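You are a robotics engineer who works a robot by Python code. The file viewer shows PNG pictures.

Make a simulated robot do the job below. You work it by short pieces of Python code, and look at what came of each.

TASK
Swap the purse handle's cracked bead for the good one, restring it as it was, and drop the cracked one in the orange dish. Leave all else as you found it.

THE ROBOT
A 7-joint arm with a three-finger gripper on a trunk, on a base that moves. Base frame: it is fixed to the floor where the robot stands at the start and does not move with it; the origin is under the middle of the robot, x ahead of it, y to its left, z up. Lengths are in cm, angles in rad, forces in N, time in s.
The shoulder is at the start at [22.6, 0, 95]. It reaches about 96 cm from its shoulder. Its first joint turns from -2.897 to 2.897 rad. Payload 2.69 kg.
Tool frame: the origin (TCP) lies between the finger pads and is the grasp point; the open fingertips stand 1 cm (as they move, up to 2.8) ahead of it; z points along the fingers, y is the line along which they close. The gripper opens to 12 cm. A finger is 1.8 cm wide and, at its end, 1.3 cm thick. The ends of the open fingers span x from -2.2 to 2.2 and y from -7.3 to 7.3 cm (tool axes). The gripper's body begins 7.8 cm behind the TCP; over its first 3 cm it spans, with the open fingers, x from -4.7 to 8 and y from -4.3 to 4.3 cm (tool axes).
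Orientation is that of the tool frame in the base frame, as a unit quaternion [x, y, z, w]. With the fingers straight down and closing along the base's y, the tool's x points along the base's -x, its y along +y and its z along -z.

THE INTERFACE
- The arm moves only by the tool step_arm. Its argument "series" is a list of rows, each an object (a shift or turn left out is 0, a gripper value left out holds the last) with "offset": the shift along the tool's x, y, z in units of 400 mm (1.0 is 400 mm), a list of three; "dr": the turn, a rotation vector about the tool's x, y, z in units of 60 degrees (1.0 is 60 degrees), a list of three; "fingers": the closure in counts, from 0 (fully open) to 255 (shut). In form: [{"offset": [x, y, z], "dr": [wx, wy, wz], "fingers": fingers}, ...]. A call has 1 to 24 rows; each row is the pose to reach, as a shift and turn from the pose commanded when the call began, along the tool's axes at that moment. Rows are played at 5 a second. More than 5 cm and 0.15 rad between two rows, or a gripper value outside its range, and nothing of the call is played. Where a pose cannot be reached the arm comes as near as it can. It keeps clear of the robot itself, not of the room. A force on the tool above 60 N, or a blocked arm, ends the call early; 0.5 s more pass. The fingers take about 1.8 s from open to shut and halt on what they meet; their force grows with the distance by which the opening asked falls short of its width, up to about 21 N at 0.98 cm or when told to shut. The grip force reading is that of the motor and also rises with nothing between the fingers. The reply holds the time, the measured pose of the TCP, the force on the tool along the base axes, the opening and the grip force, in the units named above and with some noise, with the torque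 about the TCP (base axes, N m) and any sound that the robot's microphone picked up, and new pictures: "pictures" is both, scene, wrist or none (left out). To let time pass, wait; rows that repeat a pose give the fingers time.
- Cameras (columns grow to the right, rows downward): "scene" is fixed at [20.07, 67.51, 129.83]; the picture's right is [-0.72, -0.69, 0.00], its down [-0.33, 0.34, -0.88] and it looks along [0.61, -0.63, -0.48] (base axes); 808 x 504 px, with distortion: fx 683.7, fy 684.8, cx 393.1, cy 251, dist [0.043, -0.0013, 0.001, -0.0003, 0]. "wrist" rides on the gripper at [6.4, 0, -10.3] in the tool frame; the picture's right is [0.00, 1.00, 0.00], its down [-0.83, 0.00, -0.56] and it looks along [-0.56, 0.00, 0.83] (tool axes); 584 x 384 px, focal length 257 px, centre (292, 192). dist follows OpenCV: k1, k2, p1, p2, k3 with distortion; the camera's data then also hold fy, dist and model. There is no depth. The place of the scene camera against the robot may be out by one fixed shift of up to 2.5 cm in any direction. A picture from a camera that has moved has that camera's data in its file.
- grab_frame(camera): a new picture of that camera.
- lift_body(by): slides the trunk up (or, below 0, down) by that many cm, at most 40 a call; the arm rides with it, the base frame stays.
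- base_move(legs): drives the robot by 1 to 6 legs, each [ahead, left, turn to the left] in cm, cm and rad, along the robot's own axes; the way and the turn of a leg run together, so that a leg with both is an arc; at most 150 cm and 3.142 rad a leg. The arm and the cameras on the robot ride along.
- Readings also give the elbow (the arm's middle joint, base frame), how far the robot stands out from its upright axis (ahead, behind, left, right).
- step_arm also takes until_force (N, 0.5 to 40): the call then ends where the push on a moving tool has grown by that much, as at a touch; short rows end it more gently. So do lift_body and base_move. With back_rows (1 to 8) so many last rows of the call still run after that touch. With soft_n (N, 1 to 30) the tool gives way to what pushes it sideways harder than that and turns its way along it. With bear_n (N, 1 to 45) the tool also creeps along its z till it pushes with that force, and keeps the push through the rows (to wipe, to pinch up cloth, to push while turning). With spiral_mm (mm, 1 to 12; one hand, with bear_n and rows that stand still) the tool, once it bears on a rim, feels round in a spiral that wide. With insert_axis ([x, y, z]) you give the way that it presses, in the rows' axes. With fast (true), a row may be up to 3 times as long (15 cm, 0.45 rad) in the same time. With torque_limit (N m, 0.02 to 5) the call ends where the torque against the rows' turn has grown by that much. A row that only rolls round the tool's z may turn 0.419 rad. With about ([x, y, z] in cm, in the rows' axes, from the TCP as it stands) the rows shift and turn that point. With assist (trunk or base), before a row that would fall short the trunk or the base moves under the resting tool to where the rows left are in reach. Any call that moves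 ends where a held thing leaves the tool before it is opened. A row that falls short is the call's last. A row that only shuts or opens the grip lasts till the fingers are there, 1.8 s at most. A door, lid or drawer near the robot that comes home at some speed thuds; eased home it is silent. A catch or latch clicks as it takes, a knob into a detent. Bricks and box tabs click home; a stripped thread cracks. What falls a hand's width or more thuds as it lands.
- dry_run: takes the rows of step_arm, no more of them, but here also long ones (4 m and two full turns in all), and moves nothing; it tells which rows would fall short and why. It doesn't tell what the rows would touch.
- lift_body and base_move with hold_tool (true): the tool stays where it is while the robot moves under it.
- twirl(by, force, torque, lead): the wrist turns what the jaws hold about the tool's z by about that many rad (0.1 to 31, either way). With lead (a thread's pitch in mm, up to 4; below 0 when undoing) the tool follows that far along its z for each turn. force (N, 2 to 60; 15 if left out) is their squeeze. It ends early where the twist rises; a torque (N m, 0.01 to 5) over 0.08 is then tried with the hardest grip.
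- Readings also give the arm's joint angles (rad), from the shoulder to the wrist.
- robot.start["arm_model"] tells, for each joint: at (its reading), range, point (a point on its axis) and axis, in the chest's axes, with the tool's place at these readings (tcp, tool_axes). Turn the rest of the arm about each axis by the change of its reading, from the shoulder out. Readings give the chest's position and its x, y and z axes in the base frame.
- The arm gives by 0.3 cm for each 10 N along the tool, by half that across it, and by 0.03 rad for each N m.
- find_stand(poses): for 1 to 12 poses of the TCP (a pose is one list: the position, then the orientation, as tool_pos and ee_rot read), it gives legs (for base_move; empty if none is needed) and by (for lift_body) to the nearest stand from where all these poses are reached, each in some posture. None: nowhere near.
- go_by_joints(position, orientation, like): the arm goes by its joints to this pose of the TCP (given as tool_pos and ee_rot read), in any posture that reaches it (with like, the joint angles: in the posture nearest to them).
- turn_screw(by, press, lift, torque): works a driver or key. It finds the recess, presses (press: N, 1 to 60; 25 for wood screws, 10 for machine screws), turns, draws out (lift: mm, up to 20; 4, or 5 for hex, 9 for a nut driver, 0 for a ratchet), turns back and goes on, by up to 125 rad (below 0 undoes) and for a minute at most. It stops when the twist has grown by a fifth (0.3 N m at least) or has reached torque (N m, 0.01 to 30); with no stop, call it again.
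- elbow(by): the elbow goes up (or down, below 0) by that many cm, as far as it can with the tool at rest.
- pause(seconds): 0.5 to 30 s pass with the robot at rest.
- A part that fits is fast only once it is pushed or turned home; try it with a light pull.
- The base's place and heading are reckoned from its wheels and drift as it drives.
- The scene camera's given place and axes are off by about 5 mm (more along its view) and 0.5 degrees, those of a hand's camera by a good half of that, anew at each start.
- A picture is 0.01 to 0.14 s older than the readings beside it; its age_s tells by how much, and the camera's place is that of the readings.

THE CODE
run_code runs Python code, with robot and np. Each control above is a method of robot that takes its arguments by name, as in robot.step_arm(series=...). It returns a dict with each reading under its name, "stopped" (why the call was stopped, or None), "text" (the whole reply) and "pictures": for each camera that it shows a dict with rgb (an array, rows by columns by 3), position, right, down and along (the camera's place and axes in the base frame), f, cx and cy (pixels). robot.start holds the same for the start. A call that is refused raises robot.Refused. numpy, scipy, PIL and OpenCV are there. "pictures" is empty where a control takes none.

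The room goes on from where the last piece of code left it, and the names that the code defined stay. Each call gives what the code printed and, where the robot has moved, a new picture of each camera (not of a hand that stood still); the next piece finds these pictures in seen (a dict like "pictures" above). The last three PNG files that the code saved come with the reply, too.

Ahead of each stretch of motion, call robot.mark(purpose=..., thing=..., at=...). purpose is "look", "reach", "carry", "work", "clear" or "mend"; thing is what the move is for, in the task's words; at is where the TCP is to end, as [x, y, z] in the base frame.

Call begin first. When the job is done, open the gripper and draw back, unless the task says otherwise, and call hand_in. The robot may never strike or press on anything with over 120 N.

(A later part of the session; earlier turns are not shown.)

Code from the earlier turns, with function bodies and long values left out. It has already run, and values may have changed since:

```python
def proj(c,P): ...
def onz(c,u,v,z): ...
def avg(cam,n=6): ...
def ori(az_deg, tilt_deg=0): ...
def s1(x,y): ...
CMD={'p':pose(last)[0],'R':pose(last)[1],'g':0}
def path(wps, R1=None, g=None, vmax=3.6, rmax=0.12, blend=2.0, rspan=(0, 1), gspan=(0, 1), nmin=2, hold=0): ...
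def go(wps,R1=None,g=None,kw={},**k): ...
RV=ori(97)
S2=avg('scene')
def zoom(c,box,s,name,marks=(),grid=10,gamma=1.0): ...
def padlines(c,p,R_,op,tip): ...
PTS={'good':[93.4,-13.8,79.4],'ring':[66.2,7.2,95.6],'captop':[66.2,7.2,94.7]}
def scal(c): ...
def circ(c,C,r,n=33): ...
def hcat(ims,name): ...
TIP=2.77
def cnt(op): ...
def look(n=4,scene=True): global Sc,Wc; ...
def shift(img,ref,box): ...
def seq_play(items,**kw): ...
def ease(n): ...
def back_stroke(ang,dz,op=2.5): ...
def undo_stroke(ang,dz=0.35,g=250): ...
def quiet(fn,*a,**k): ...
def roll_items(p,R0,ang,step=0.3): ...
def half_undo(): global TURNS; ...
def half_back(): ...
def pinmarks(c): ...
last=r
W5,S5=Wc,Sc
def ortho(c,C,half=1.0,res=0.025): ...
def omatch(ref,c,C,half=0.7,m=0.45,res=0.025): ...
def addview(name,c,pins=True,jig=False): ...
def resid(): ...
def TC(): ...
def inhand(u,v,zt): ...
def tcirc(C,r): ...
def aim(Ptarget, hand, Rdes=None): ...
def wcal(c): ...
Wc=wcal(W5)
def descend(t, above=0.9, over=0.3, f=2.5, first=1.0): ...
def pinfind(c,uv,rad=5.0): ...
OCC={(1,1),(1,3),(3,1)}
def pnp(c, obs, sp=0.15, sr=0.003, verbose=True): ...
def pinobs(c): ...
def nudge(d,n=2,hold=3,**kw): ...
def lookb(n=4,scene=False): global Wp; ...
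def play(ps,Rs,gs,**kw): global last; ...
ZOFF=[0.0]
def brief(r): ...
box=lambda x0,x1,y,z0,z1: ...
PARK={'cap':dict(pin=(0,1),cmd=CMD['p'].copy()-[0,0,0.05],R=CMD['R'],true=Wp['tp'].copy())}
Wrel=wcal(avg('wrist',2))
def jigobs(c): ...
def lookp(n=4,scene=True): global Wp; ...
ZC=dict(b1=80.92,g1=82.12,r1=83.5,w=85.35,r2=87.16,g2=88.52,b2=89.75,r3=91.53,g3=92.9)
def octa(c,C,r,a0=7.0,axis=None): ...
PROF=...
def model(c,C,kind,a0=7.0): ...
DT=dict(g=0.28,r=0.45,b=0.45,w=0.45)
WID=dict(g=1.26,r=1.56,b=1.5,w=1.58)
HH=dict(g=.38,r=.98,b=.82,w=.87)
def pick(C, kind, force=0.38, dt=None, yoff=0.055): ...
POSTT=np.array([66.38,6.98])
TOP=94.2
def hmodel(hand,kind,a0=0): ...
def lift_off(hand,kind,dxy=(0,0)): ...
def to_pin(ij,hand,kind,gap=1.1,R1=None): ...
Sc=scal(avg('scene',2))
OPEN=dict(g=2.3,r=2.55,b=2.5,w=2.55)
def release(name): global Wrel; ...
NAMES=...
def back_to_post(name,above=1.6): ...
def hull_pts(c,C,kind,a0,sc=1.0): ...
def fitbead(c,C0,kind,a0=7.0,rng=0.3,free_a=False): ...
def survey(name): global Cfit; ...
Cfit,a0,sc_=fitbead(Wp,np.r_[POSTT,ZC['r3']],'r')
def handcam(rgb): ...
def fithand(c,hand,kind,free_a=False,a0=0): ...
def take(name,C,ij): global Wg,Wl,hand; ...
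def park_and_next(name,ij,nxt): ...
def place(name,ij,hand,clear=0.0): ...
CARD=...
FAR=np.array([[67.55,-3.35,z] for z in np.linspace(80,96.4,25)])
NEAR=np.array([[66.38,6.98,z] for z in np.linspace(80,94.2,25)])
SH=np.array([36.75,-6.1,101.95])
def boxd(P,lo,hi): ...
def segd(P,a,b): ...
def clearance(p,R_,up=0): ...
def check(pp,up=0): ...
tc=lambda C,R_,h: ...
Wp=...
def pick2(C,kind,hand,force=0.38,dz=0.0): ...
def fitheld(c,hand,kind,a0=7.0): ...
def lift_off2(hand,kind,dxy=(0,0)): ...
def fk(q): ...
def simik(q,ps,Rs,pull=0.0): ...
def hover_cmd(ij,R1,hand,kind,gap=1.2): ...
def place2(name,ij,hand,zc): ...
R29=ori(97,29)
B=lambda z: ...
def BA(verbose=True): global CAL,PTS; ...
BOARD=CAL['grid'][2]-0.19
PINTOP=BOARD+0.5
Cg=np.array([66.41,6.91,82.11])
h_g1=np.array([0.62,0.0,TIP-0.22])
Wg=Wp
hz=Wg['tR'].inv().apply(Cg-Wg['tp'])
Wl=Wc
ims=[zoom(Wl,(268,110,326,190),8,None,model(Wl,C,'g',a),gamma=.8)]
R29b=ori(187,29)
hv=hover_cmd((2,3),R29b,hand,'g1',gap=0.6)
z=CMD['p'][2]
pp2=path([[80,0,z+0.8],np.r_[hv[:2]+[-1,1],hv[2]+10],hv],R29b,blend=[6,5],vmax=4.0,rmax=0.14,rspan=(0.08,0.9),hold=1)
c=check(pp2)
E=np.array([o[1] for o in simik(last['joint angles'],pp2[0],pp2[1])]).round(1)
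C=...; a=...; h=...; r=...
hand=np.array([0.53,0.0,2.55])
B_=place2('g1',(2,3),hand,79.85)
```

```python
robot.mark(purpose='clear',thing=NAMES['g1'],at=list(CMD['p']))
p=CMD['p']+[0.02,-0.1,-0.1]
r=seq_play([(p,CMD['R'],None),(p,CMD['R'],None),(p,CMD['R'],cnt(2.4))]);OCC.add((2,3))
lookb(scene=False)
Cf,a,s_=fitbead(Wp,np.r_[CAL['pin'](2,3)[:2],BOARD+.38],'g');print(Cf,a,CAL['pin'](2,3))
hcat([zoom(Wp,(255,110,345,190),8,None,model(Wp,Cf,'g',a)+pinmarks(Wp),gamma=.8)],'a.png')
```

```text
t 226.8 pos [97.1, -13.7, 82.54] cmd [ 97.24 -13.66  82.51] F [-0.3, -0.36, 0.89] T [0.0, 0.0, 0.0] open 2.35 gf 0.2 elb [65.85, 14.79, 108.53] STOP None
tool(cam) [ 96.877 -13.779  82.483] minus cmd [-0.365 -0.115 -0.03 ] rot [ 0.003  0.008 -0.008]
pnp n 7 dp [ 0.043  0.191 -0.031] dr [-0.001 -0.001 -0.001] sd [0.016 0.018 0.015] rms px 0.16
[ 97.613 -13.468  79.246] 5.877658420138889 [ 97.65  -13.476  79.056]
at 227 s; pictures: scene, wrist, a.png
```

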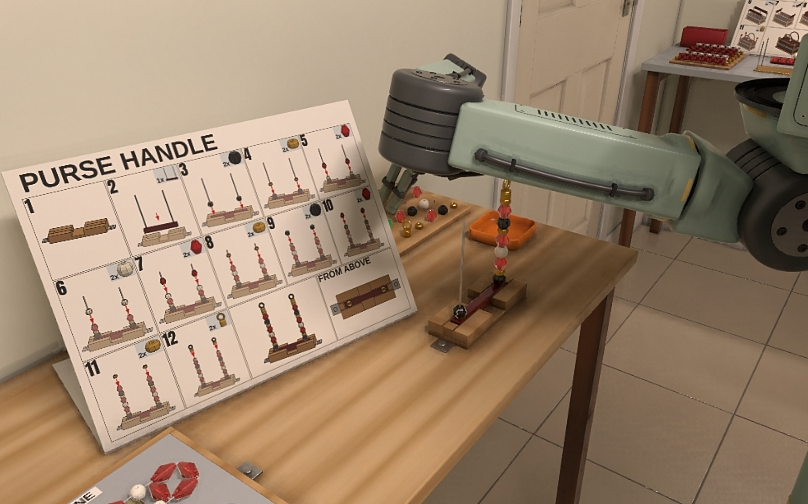

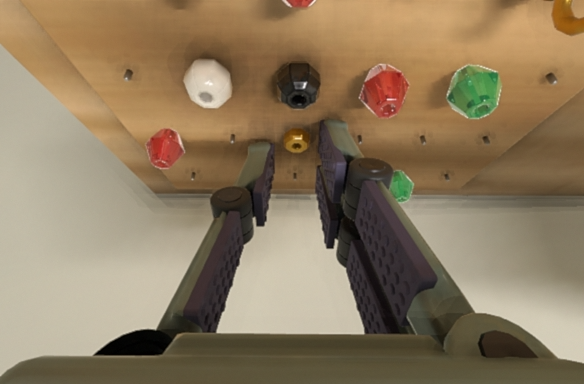

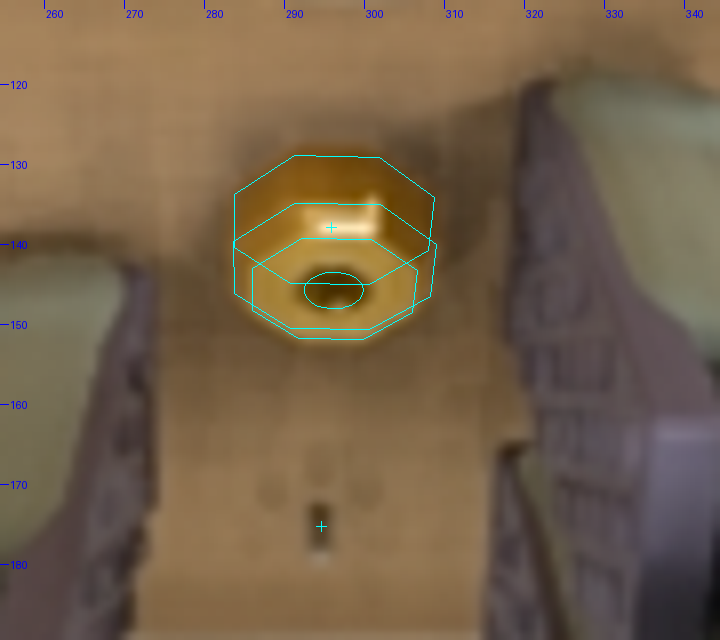

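```python
h_b1=np.array([0.62,0.0,TIP-0.10]);POFF=np.array([-0.09,0.13,-0.04])
B=lambda z:tc(np.r_[66.40,6.9,z],R29,h_b1)-POFF
robot.mark(purpose='reach',thing=NAMES['b1'],at=list(B(80.88)))
p=CMD['p']
ppa=path([p+[0,0,11],[80,0,99.8],B(97.2),B(95.5)],R29,g=cnt(2.6),blend=[5,6,1.5],vmax=4.0,rmax=0.135,rspan=(0.12,0.92))
c=check(ppa);assert c.min()>2.5
r=play(*ppa)
r=go([B(82.5)],vmax=2.2,hold=1);print(r['joint angles'])
lookp()
Cf,a,s_=fitbead(Wp,np.r_[66.41,6.92,ZC['b1']],'b');print(Cf,a,Wp['tR'].inv().apply(Cf-Wp['tp']))
hcat([zoom(Wp,(225,20,375,180),5,None,model(Wp,Cf,'b',a)+[proj(Wp,PTS[k]) for k in ('A','B','C','screw')],gamma=.8),zoom(Sc,(420,270,480,335),9,None,padlines(Sc,Wp['tp'],Wp['tR'],2.6,TIP),gamma=.7)],'a.png')
```

```text
rows 20 min clearance card/far/near [3.9 4.  4.2] at rows [11 14  0]
t 231.1 pos [66.45, 7.57, 98.1] cmd [66.4   7.52 98.18] F [0.1, 0.1, 0.2] T [-0.04, -0.02, 0.0] open 2.56 gf 0.0 elb [36.01, 30.18, 100.67] STOP None
t 233.2 pos [66.55, 7.65, 85.02] cmd [66.4   7.52 85.18] F [0.2, 0.1, 0.2] T [-0.01, 0.01, 0.01] open 2.56 gf 0.2 elb [33.55, 28.69, 92.29] STOP None
[-1.766, 1.278, 1.295, 2.232, -1.932, -1.688, 0.935]
tool(cam) [66.434  7.581 85.129] minus cmd [ 0.036  0.064 -0.047] rot [ 0.004  0.005 -0.01 ]
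pnp n 3 dp [ 0.016  0.012 -0.125] dr [-0. -0. -0.] sd [0.02  0.035 0.046] rms px 0.15
true [66.451  7.592 85.004] true-cmd [ 0.052  0.076 -0.172]
[66.409  6.855 80.88 ] 6.319950649227259 [ 1.344 -0.107  3.967]
at 233 s; pictures: scene, wrist, a.png
```

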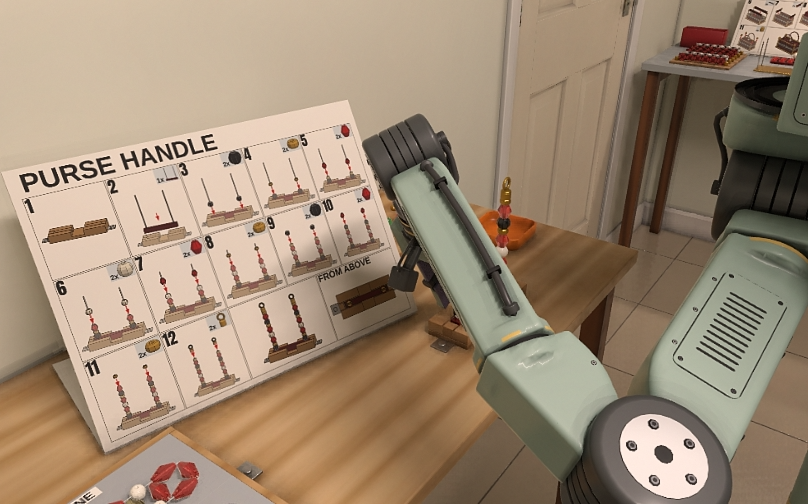

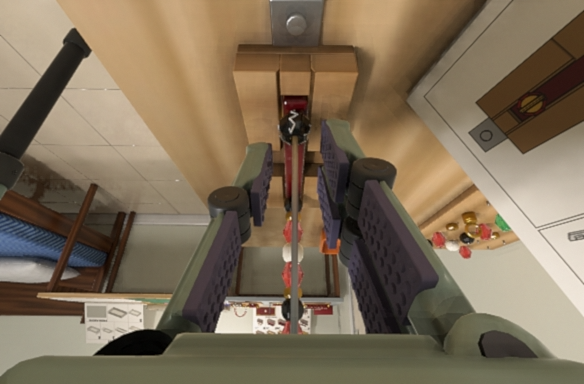

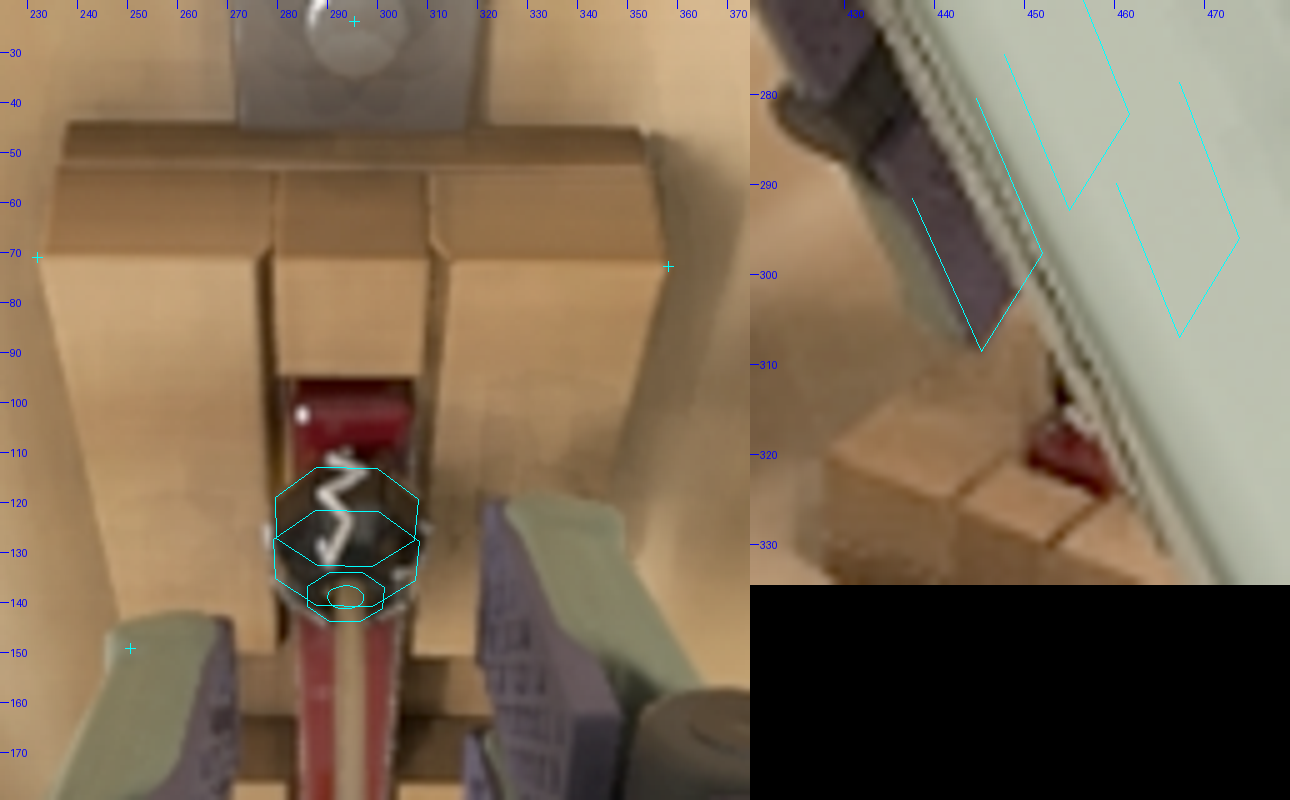

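```python
Cb=np.array([66.41,6.88,80.88])
r=pick2(Cb,'b',h_b1,force=0.36,dz=-0.02)
lookp();Wg=Wp;hz=Wg['tR'].inv().apply(Cb-Wg['tp']);print('expected in hand',hz,'corner',(Wp['tp']+Wp['tR'].apply([2.2,0.8,TIP])))
h,C,a=fitheld(Wg,hz,'b');print('fit',h,C,a)
hcat([zoom(Wg,(262,105,332,190),8,None,model(Wg,C,'b',a),gamma=.7)],'a.png')
# dish rim from a wrist picture taken over the board
Wd=wcal(PARK and W5) if False else None
for zr in (79.6,80.0,80.4):
    print(zr,[onz(CAL['S'],*s1(*q)[1:],zr).round(1) for q in [(243,375),(365,278),(637,350),(505,452)]])
```

```text
move [-0.113  0.024 -1.505]
t 235.2 pos [66.29, 7.52, 83.75] cmd [66.29  7.54 83.67] F [0.58, 0.21, 1.83] T [-0.01, -0.08, 0.03] open 1.7 gf 8.7 elb [32.57, 28.28, 91.2] STOP None
tool(cam) [66.229  7.792 83.787] minus cmd [-0.056  0.252  0.116] rot [ 0.006  0.002 -0.007]
pnp n 2 dp [ 0.024 -0.037 -0.096] dr [-0.     0.     0.001] sd [0.02  0.05  0.064] rms px 0.17
true [66.253  7.755 83.691] true-cmd [-0.032  0.215  0.02 ]
expected in hand [0.569 0.059 2.892] corner [66.974  8.445 80.204]
fit [0.421 0.047 2.973] [66.418  6.712 80.88 ] 5.154845884071893
79.6 [array([ 82.4, -16.1,  79.6]), array([ 83.7, -23.6,  79.6]), array([ 75.3, -24.8,  79.6]), array([ 74.4, -17.1,  79.6])]
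80.0 [array([ 81.9, -15.4,  80. ]), array([ 83.2, -22.8,  80. ]), array([ 74.8, -24.1,  80. ]), array([ 74. , -16.4,  80. ])]
80.4 [array([ 81.4, -14.7,  80.4]), array([ 82.7, -22.1,  80.4]), array([ 74.4, -23.4,  80.4]), array([ 73.5, -15.8,  80.4])]
at 235 s; pictures: scene, wrist, a.png
```

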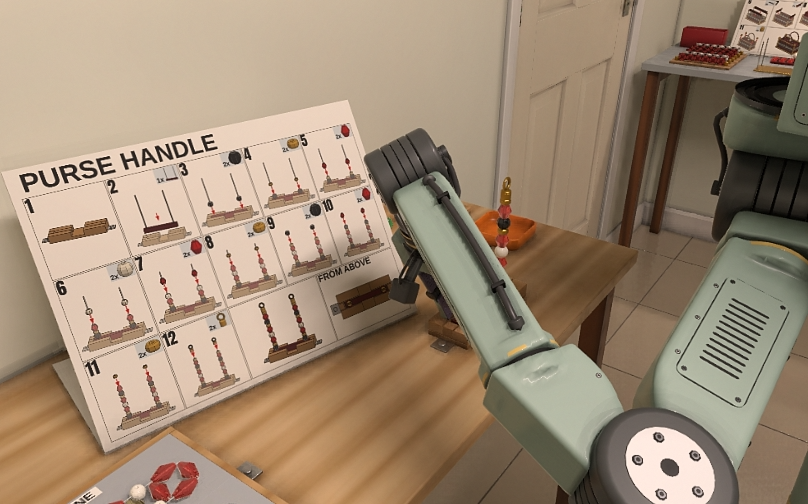

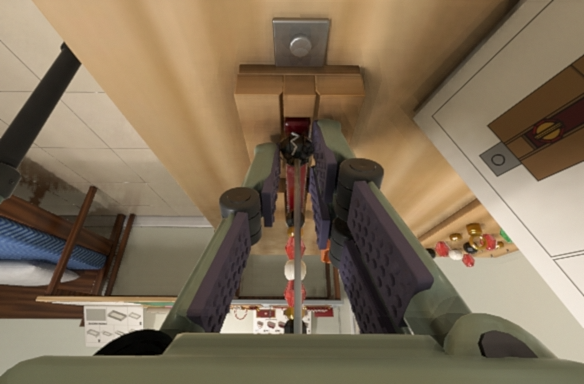

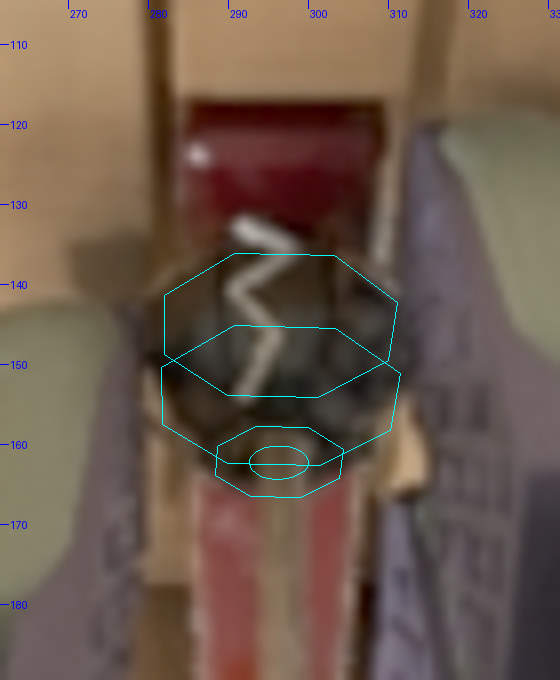

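```python
hand=np.array([0.5,0.02,2.85])
DISH=np.array([78.6,-19.8])
robot.mark(purpose='carry',thing=NAMES['b1'],at=[*DISH,82.6])
p=CMD['p'].copy();n=11
r=seq_play([(p+[0,-0.06*s,11.3*s],CMD['R'],None) for s in ease(n)])
look();h,C,a=fitheld(Wc,hand,'b');print('fit',h,a)
hcat([zoom(Wc,(262,105,332,190),8,None,model(Wc,C,'b',a),gamma=.7),zoom(Sc,(418,170,528,335),4,None,gamma=.7)],'a.png')
def check2(pp,q):
    S=simik(q,pp[0],pp[1]);out=[]
    for (qq,E),p,R_ in zip(S,pp[0],pp[1]):
        w=p-23.55*R_.apply([0,0,1]);out.append([min(segd(P,w,E),segd(P,E,SH))-5.2-rr for P,rr in ((CARD,0),(FAR,.9),(NEAR,.15))])
    out=np.array(out);print('arm clearance with modelled elbow',out.min(0).round(1),'last elbow',S[-1][1].round(1));return out
p=CMD['p']
tD=np.r_[DISH,79.55+2.85]-np.array([-0.2,0.5,-0.2])
ppd=path([p+[0,0,6.3],[77,-1,101],np.r_[tD[:2],93],tD],RV,blend=[2.2,6,5],vmax=3.8,rspan=(0.15,0.7),hold=1)
check(ppd);check2(ppd,last['joint angles'])
print([np.round(q,1) for q in ppd[0][:7]])
```

```text
t 237.7 pos [66.19, 7.51, 95.06] cmd [66.29  7.48 94.97] F [-0.6, 0.3, 0.7] T [0.01, -0.01, 0.02] open 1.7 gf 9.1 elb [35.24, 30.0, 98.15] STOP None
tool(cam) [66.257  7.753 95.06 ] minus cmd [-0.028  0.273  0.089] rot [ 0.003  0.008 -0.009]
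fit [0.491 0.023 2.855] 5.767112641619672
rows 19 min clearance card/far/near [7.1 3.5 5.2] at rows [ 6  5 17]
arm clearance with modelled elbow [12.9  7.1 10.7] last elbow [ 66.   13.2 111.2]
[array([66.3,  7.5, 95.3]), array([66.3,  7.5, 96.2]), array([66.3,  7.5, 98.1]), array([ 66.8,   7. , 100.8]), array([ 69.6,   4.9, 101.2]), array([ 72.4,   2.6, 101.1]), array([ 75. ,  -0. , 100.8])]
at 238 s; pictures: scene, wrist, a.png
```

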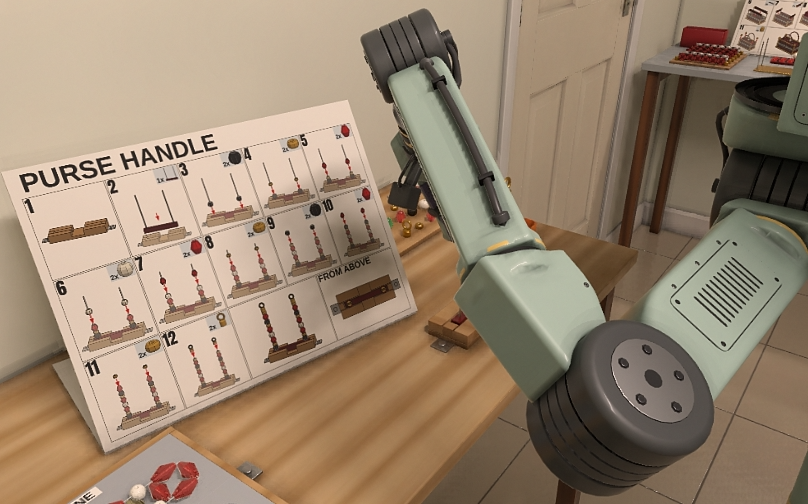

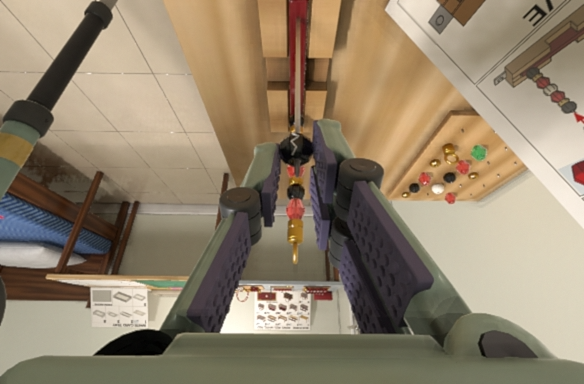

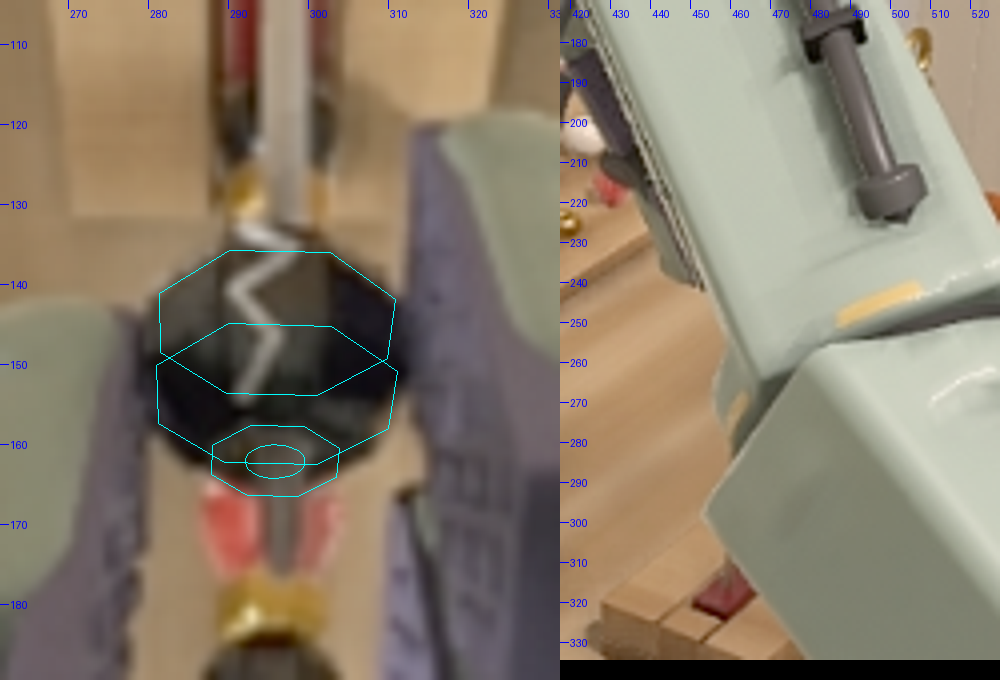

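```python
tD=np.r_[DISH,81.6+2.85]-np.array([-0.25,0.5,-0.2])
ppd=path([p+[0,0,7.0],[77,-1,101.5],np.r_[tD[:2],94],tD],RV,blend=[2.2,6,5],vmax=3.6,rspan=(0.17,0.72),hold=1)
check(ppd);print([np.round(q,1) for q in ppd[0][:6]])
r=play(*ppd);look()
Wp=Wc
hcat([zoom(Wc,(190,50,410,260),4,None,[circ(Wc,np.r_[DISH,80.0],3.8),proj(Wc,np.r_[DISH,78.2])],grid=20),zoom(Sc,(460,185,550,260),7,None,[circ(Sc,np.r_[DISH,80.0],3.8)])],'a.png')
```

```text
rows 20 min clearance card/far/near [7.4 4.  6.3] at rows [ 7  6 18]
[array([66.3,  7.5, 95.3]), array([66.3,  7.5, 96.1]), array([66.3,  7.5, 97.7]), array([ 66.3,   7.5, 100.3]), array([ 68.2,   6. , 101.9]), array([ 70.9,   3.8, 101.8])]
t 241.8 pos [78.62, -20.23, 84.56] cmd [ 78.85 -20.3   84.65] F [0.9, -0.2, -0.4] T [0.0, -0.02, 0.02] open 1.7 gf 8.9 elb [65.74, 13.56, 110.38] STOP None
tool(cam) [ 78.626 -20.188  84.607] minus cmd [-0.224  0.112 -0.043] rot [ 0.005  0.005 -0.007]
at 242 s; pictures: scene, wrist, a.png
```

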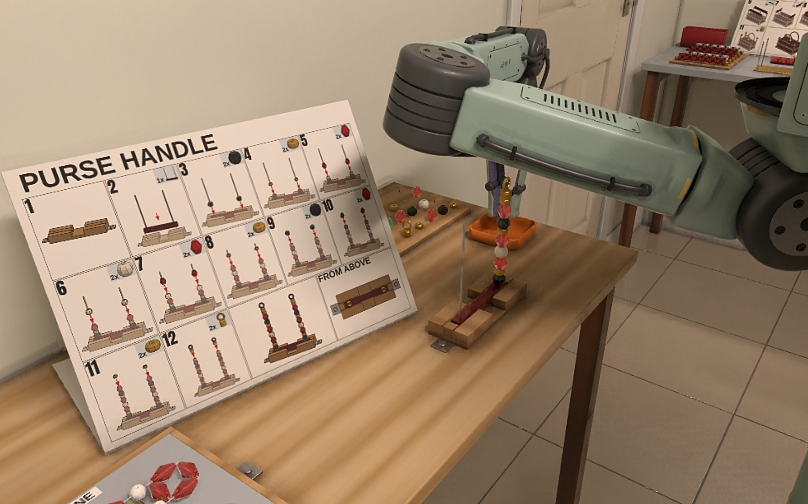

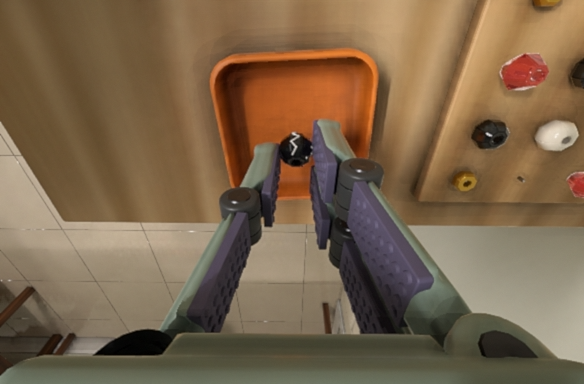

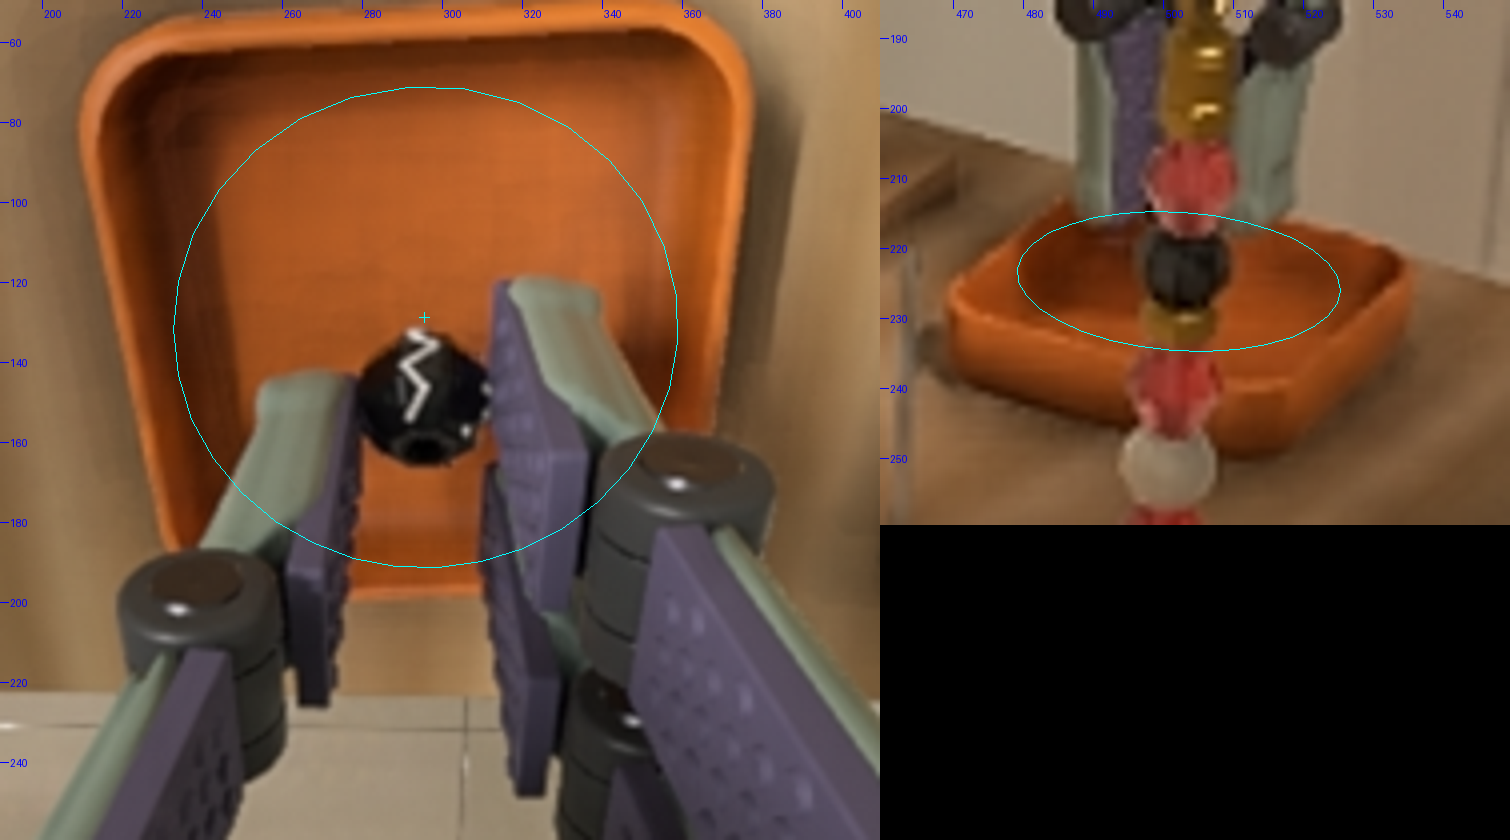

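```python
p=CMD['p'].copy();t=p+[0,0.2,-1.95]
r=seq_play([(p+(t-p)*s,RV,None) for s in ease(4)],until_force=4)
robot.mark(purpose='clear',thing=NAMES['b1'],at=list(CMD['p']))
r=seq_play([(CMD['p'],RV,cnt(2.55))])
Wd=wcal(avg('wrist',2))
BOFF=np.array([-0.30,-0.03,-0.24])
ZB=lambda k:BOARD+HH[k[0]]
def hover_pin(name,ij,R1=RV,above=1.7): return np.r_[CAL['pin'](*ij)[:2],ZB(name)-DT[name[0]]+TIP+above]-0.04*R1.apply([0,1,0])-BOFF
hv=hover_pin('bg',(1,3))
robot.mark(purpose='reach',thing=NAMES['bg'],at=list(hv-[0,0,1.7]))
p=CMD['p'];r=go([p+[0,0,5.5],np.r_[hv[:2],88.3],hv],blend=[2.7,2.4],vmax=3.2,hold=1)
def surveyb(name,ij,a0=7.0):
    global Cfit,Afit
    lookb(scene=True);print('true-cmd',Wp['tp']-CMD['p'])
    Cfit,Afit,sc_=fitbead(Wp,np.r_[CAL['pin'](*ij)[:2],ZB(name)],name,a0,rng=0.15,free_a=True)
    print('bead',Cfit,'minus pin',(Cfit-CAL['pin'](*ij))[:2],'angle',round(Afit,1),'score',round(sc_,2),'in tool',Wp['tR'].inv().apply(Cfit-Wp['tp']))
    return zoom(Wp,(268,118,326,185),8,None,model(Wp,Cfit,name,Afit),gamma=.7)
im=surveyb('bg',(1,3))
hcat([zoom(Wd,(200,60,400,230),3,None,grid=0),im],'a.png')
```

```text
t 243.1 pos [78.68, -20.25, 82.57] cmd [ 78.85 -20.1   82.7 ] F [0.2, 0.0, 0.2] T [-0.01, 0.03, 0.01] open 1.7 gf 8.6 elb [66.11, 13.42, 109.68] STOP None
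t 243.6 pos [78.68, -20.24, 82.58] cmd [ 78.85 -20.1   82.7 ] F [-0.05, 0.25, 0.21] T [-0.01, 0.02, -0.02] open 2.53 gf 0.1 elb [66.11, 13.42, 109.68] STOP None
t 246.3 pos [93.86, -14.11, 83.67] cmd [ 93.93 -13.91  83.88] F [0.3, 0.3, 0.1] T [-0.02, -0.01, 0.02] open 2.53 gf 0.1 elb [68.09, 10.91, 107.57] STOP None
tool(cam) [ 93.838 -13.912  83.744] minus cmd [-0.087 -0.002 -0.132] rot [ 0.003  0.008 -0.006]
pnp n 5 dp [-0.194  0.081 -0.025] dr [ 0.001 -0.002 -0.001] sd [0.029 0.025 0.049] rms px 0.3
true-cmd [-0.281  0.079 -0.157]
bead [ 93.57  -13.88   79.686] minus pin [-0.095  0.056] angle 5.6 score 4.94 in tool [-0.059 -0.058  4.033]
at 246 s; pictures: scene, wrist, a.png
```

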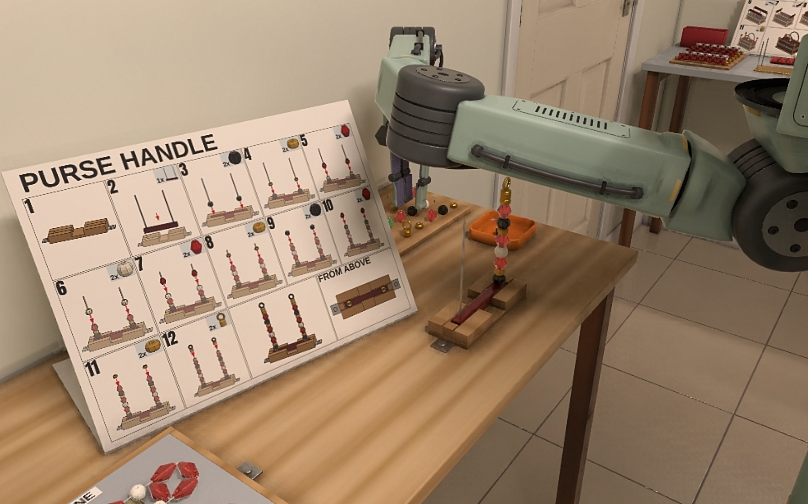

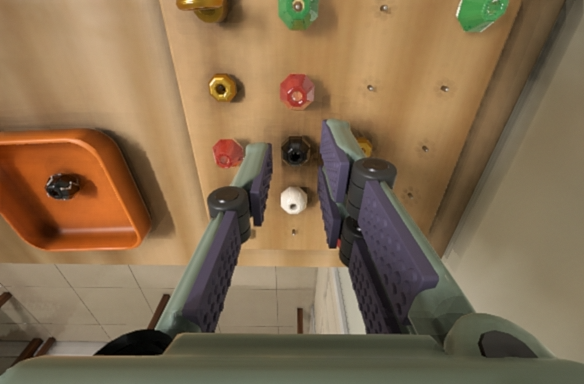

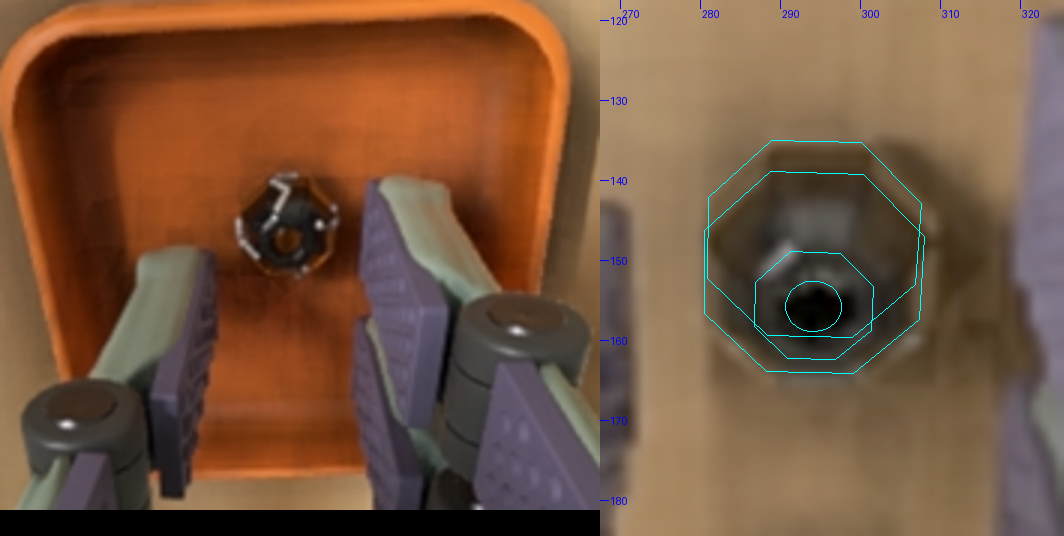

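```python
PROF['b']=[(-.84,.45),(-.3,.85),(.3,.85),(.84,.45)];PROF['w']=[(-.88,.45),(-.33,.89),(.33,.89),(.88,.45)];PROF['r']=[(-1.0,.48),(-.1,.87),(.1,.87),(1.0,.48)];PROF['g']=[(-.38,.58),(-.22,.7),(.22,.7),(.38,.58)]
HH.update(b=.84,w=.88,r=1.0);DT.update(g=0.27,b=0.5,w=0.5,r=0.5)
Cfit,Afit,sc_=fitbead(Wp,np.r_[CAL['pin'](1,3)[:2],ZB('bg')],'b',7,rng=0.15);print(Cfit-CAL['pin'](1,3),Afit)
POFF=np.array([-0.02,0.07,-0.08])
def tipfind(c,guess):
    # locate the bare post near its tip in a wrist picture: returns image point of the dome's centre
    pass
def fetch(name,ij,C):
    global hand,Wg
    h0=np.array([0,0.035,TIP-DT[name[0]]])
    r=pick2(C,name,h0,dz=-0.07 if name[0]!='g' else -0.04)
    lookb();Wg=Wp;hz=Wg['tR'].inv().apply(C-Wg['tp'])
    h,Cw,a=fitheld(Wg,hz,name);print('expected',hz,'fit',h,a)
    ims=[zoom(Wg,(268,125,326,190),7,None,model(Wg,Cw,name,a),gamma=.7)]
    if abs(r['opening']-WID[name[0]])>0.15: print('unexpected opening');return ims,False
    hand=np.array([0.0,0.035,hz[2]]);OCC.discard(ij)
    hv=np.r_[POSTT,TOP+2.3+HH[name[0]]]-RV.apply(hand)-POFF
    robot.mark(purpose='carry',thing=NAMES[name],at=[*POSTT,max(87.3,ZC.get(name,80.9)+hand[2])])
    p=CMD['p']
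    pp=path([p+[0,0,10],[79,-1.5,hv[2]+1.5],hv+[0,0,1.8],hv],RV,blend=[5,6,0.9],vmax=3.7,hold=1)
    r=play(*pp)
    return ims+aimview(name),True
def aimview(name):
    global hfit
    lookp();h,Cw,a=fitheld(Wp,hand,name);hfit=h;print('in hand',h,round(a,1))
    T=np.r_[POSTT,TOP-0.15];print('tip predicted px',proj(Wp,T),'scene',proj(Sc,T))
    return [zoom(Wp,(276,112,316,186),10,None,model(Wp,Cw,name,a)+[proj(Wp,T)],gamma=.8,grid=5),zoom(Sc,(452,186,476,240),13,None,[proj(Sc,T),proj(Sc,Cw-[0,0,HH[name[0]]])],gamma=.8,grid=5)]
ims,ok=fetch('bg',(1,3),Cfit);hcat(ims,'a.png')
```

```text
[-0.022  0.036  0.65 ] 5.302672984353878
move [-0.022 -0.082 -1.813]
t 248.5 pos [93.76, -14.3, 81.9] cmd [ 93.9  -13.99  82.06] F [0.03, -0.38, 0.06] T [-0.02, 0.02, 0.0] open 1.65 gf 8.6 elb [68.35, 11.24, 106.83] STOP None
tool(cam) [ 93.642 -13.894  81.858] minus cmd [-0.261  0.098 -0.206] rot [ 0.004  0.009 -0.006]
pnp n 5 dp [-0.081 -0.077 -0.063] dr [ 0.001 -0.002 -0.002] sd [0.024 0.02  0.04 ] rms px 0.25
expected [0.049 0.104 2.088] fit [0.098 0.127 2.088] 9.694155092592592
t 252.4 pos [66.45, 6.95, 99.44] cmd [66.37  6.91 99.51] F [0.2, -0.5, 0.0] T [0.0, -0.01, 0.03] open 1.65 gf 8.3 elb [38.54, 27.79, 114.07] STOP None
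tool(cam) [66.429  6.981 99.601] minus cmd [0.064 0.075 0.093] rot [ 0.004  0.009 -0.007]
pnp n 16 dp [-0.01  -0.03  -0.134] dr [0.002 0.002 0.001] sd [0.048 0.048 0.077] rms px 0.22
true [66.419  6.951 99.467] true-cmd [ 0.054  0.045 -0.041]
in hand [0.029 0.034 2.088] 5.2
tip predicted px [295.242 139.801] scene [463.612 220.853]
at 252 s; pictures: scene, wrist, a.png
```

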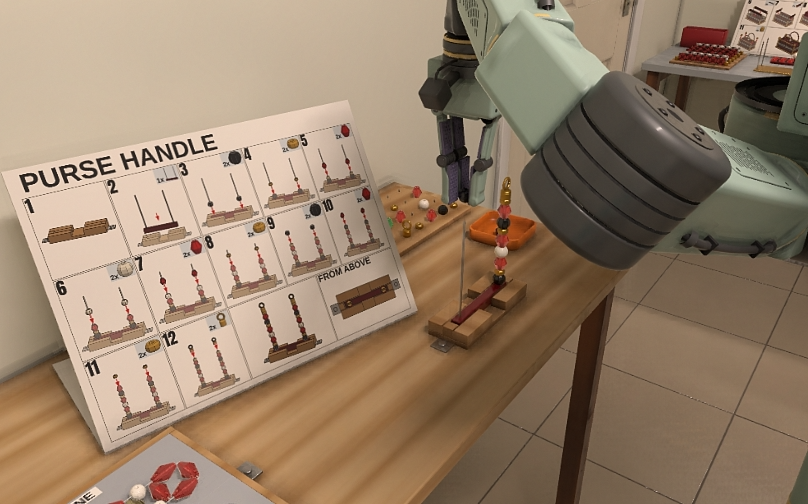

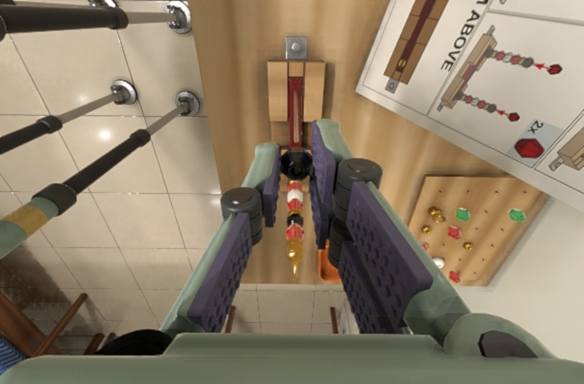

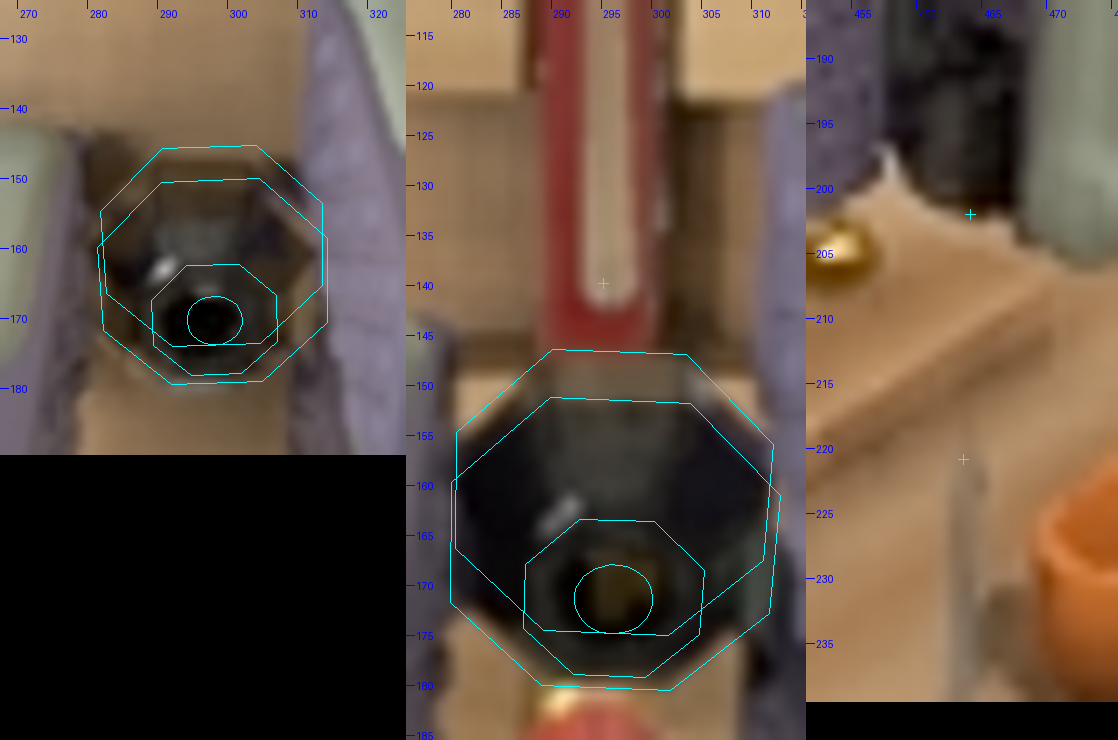

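```python
def thread(name,tip_uv,h=None,zend=None,f=3.0):
    global POSTT
    h=hfit if h is None else np.array(h)
    T=onz(Wp,*tip_uv,TOP-0.15);print('tip',T);POSTT=0.5*(POSTT+T[:2])
    bot=Wp['tp']+Wp['tR'].apply(h+[0,0,HH[name[0]]])
    d=np.r_[T[:2],TOP]-bot;p0=CMD['p'].copy();print('lateral',d[:2],'gap',-d[2])
    off=Wp['tp'][2]-p0[2]
    zc=ZC['b1' if name=='bg' else name]
    zend=max(87.3,zc+h[2]+0.06)-off-0.05 if zend is None else zend
    z0=p0[2]+d[2]   # commanded z at which the bead's mouth meets the tip
    zs=[p0[2]+(z0+0.45-p0[2])*s for s in (0.25,0.6,1.0)]+[z0+0.2,z0-0.05,z0-0.3,z0-0.6]
    rest=zs[-1]-zend
    if rest>0.25:
        n=min(14,max(3,int(np.ceil(rest/0.5))));zs+=list(zs[-1]-rest*ease(n))
    else: zs[-1]=zend
    xy=p0[:2]+d[:2]
    it=[(np.r_[p0[:2]+d[:2]*min(1,(i+1)/2),z],RV,None) for i,z in enumerate(zs)];it+=[it[-1]]*2
    ZOFF[0]=0.0
    r=seq_play(it,until_force=f)
    lookp();print('bead z',Wp['tp'][2]-h[2],'seat',zc)
    return r
r=thread('bg',(296.0,140.0))
hcat([zoom(Wp,(262,105,332,215),7,None,gamma=.7),zoom(Sc,(430,200,510,335),6,None,gamma=.7)],'a.png')
```

```text
tip [66.43   6.973 94.05 ]
lateral [ 0.014 -0.026] gap 2.3390454873284483
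t 258.3 pos [66.46, 6.98, 87.36] cmd [66.38  6.88 87.29] F [0.27, -0.06, 0.09] T [0.01, -0.06, 0.0] open 1.65 gf 8.5 elb [38.54, 29.73, 108.4] STOP None
tool(cam) [66.388  7.084 87.458] minus cmd [0.009 0.205 0.168] rot [ 0.004  0.009 -0.007]
pnp n 7 dp [-0.007 -0.168 -0.216] dr [0.001 0.002 0.002] sd [0.023 0.027 0.064] rms px 0.28
true [66.381  6.917 87.243] true-cmd [ 0.002  0.037 -0.048]
bead z 85.15470261001907 seat 80.88
at 258 s; pictures: scene, wrist, a.png
```

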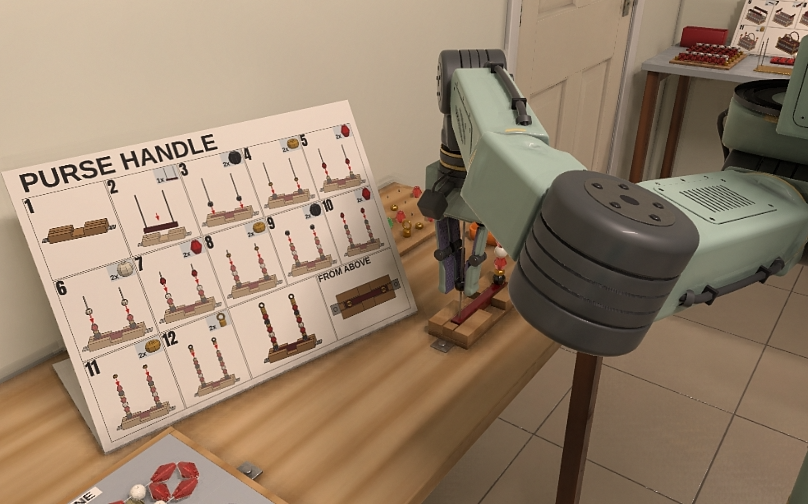

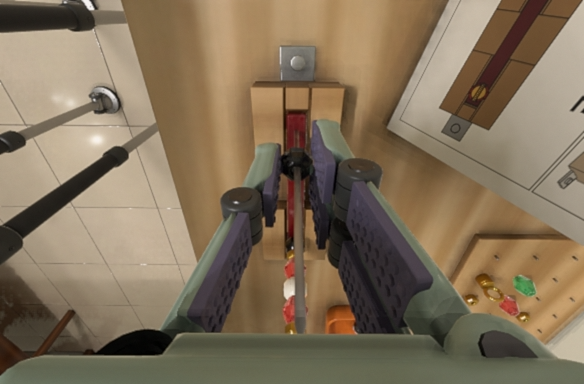

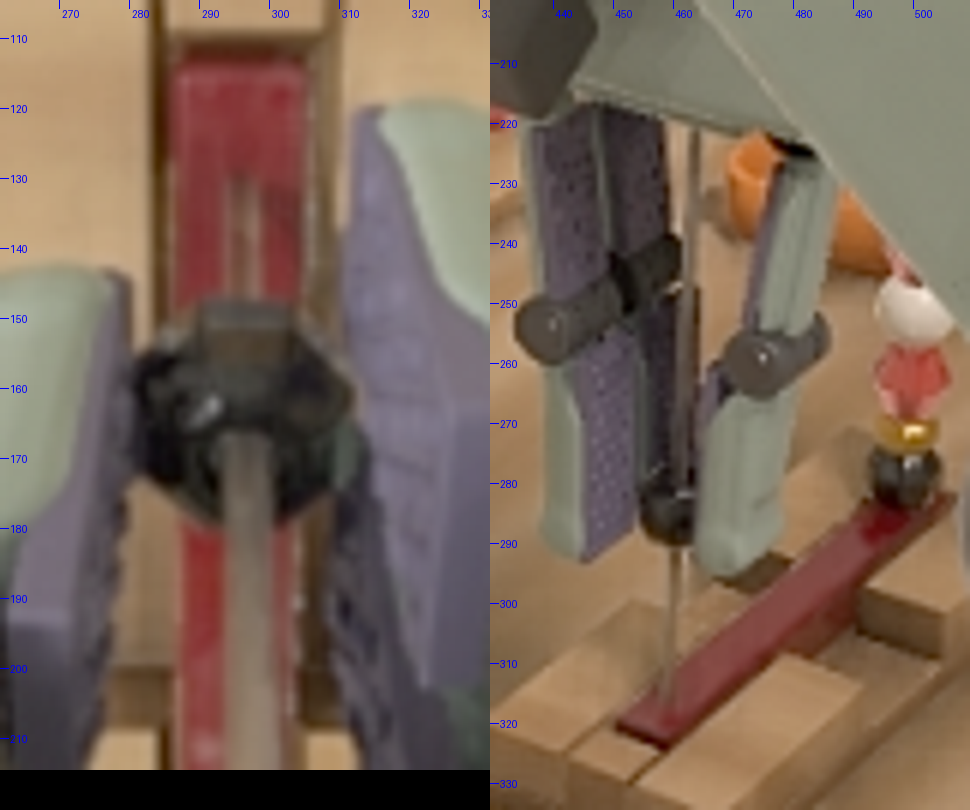

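```python
def let_go_and_next(name,nxt,ij,R1=RV):
    global Wrel,Srel
    robot.mark(purpose='clear',thing=NAMES[name],at=[*POSTT,99])
    seq_play([(CMD['p'],RV,cnt(OPEN[name[0]])),(CMD['p'],RV,None)])
    Wrel=wcal(avg('wrist',3));Srel=scal(avg('scene',3))
    key='b1' if name=='bg' else name
    ims=[zoom(Wrel,(268,112,326,190),7,None,gamma=.7),zoom(Srel,(435,205,490,330),5,None,model(Srel,np.r_[POSTT,ZC[key]],name)[:2],gamma=.7)]
    hv=hover_pin(nxt,ij,R1) if nxt!='cap' else PARK['cap']['cmd']+[0,0,3.6]
    robot.mark(purpose='reach',thing=NAMES[nxt],at=list(hv-[0,0,1.7]))
    p=CMD['p'];zt=max(100.3,p[2]+3)
    pp=path([np.r_[p[:2],zt],[79,-1.5,zt-1],np.r_[hv[:2],hv[2]+9],hv],R1,g=cnt(OPEN[nxt[0]]) if nxt!='cap' else cnt(2.4),blend=[2,6,5],vmax=3.9,rmax=0.135,rspan=(0.12,0.85),gspan=(0.4,0.8),hold=1)
    c=check2(pp,last['joint angles']);assert c.min()>2
    play(*pp)
    if nxt!='cap': ims.append(surveyb(nxt,ij))
    hcat(ims,'a.png')
let_go_and_next('bg','g1',(2,3))
```

```text
t 259.1 pos [66.46, 6.98, 87.36] cmd [66.38  6.88 87.29] F [0.16, 0.22, -0.06] T [0.03, -0.01, 0.02] open 2.62 gf 0.0 elb [38.54, 29.73, 108.4] STOP None
arm clearance with modelled elbow [4.4 8.7 8.1] last elbow [ 69.2   8.6 108.5]
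t 263.7 pos [97.88, -13.56, 83.51] cmd [ 97.91 -13.45  83.69] F [-0.8, 0.0, 0.0] T [0.0, 0.0, 0.01] open 2.29 gf 0.1 elb [69.31, 8.55, 108.16] STOP None
tool(cam) [ 97.829 -13.469  83.597] minus cmd [-0.081 -0.019 -0.089] rot [ 0.005  0.004 -0.009]
pnp n 4 dp [-0.228  0.091 -0.133] dr [ 0.001 -0.001 -0.001] sd [0.02  0.022 0.047] rms px 0.24
true-cmd [-0.309  0.072 -0.222]
bead [ 97.491 -13.492  79.246] minus pin [-0.159 -0.017] angle 6.8 score 4.86 in tool [-0.126 -0.111  4.217]
at 264 s; pictures: scene, wrist, a.png
```

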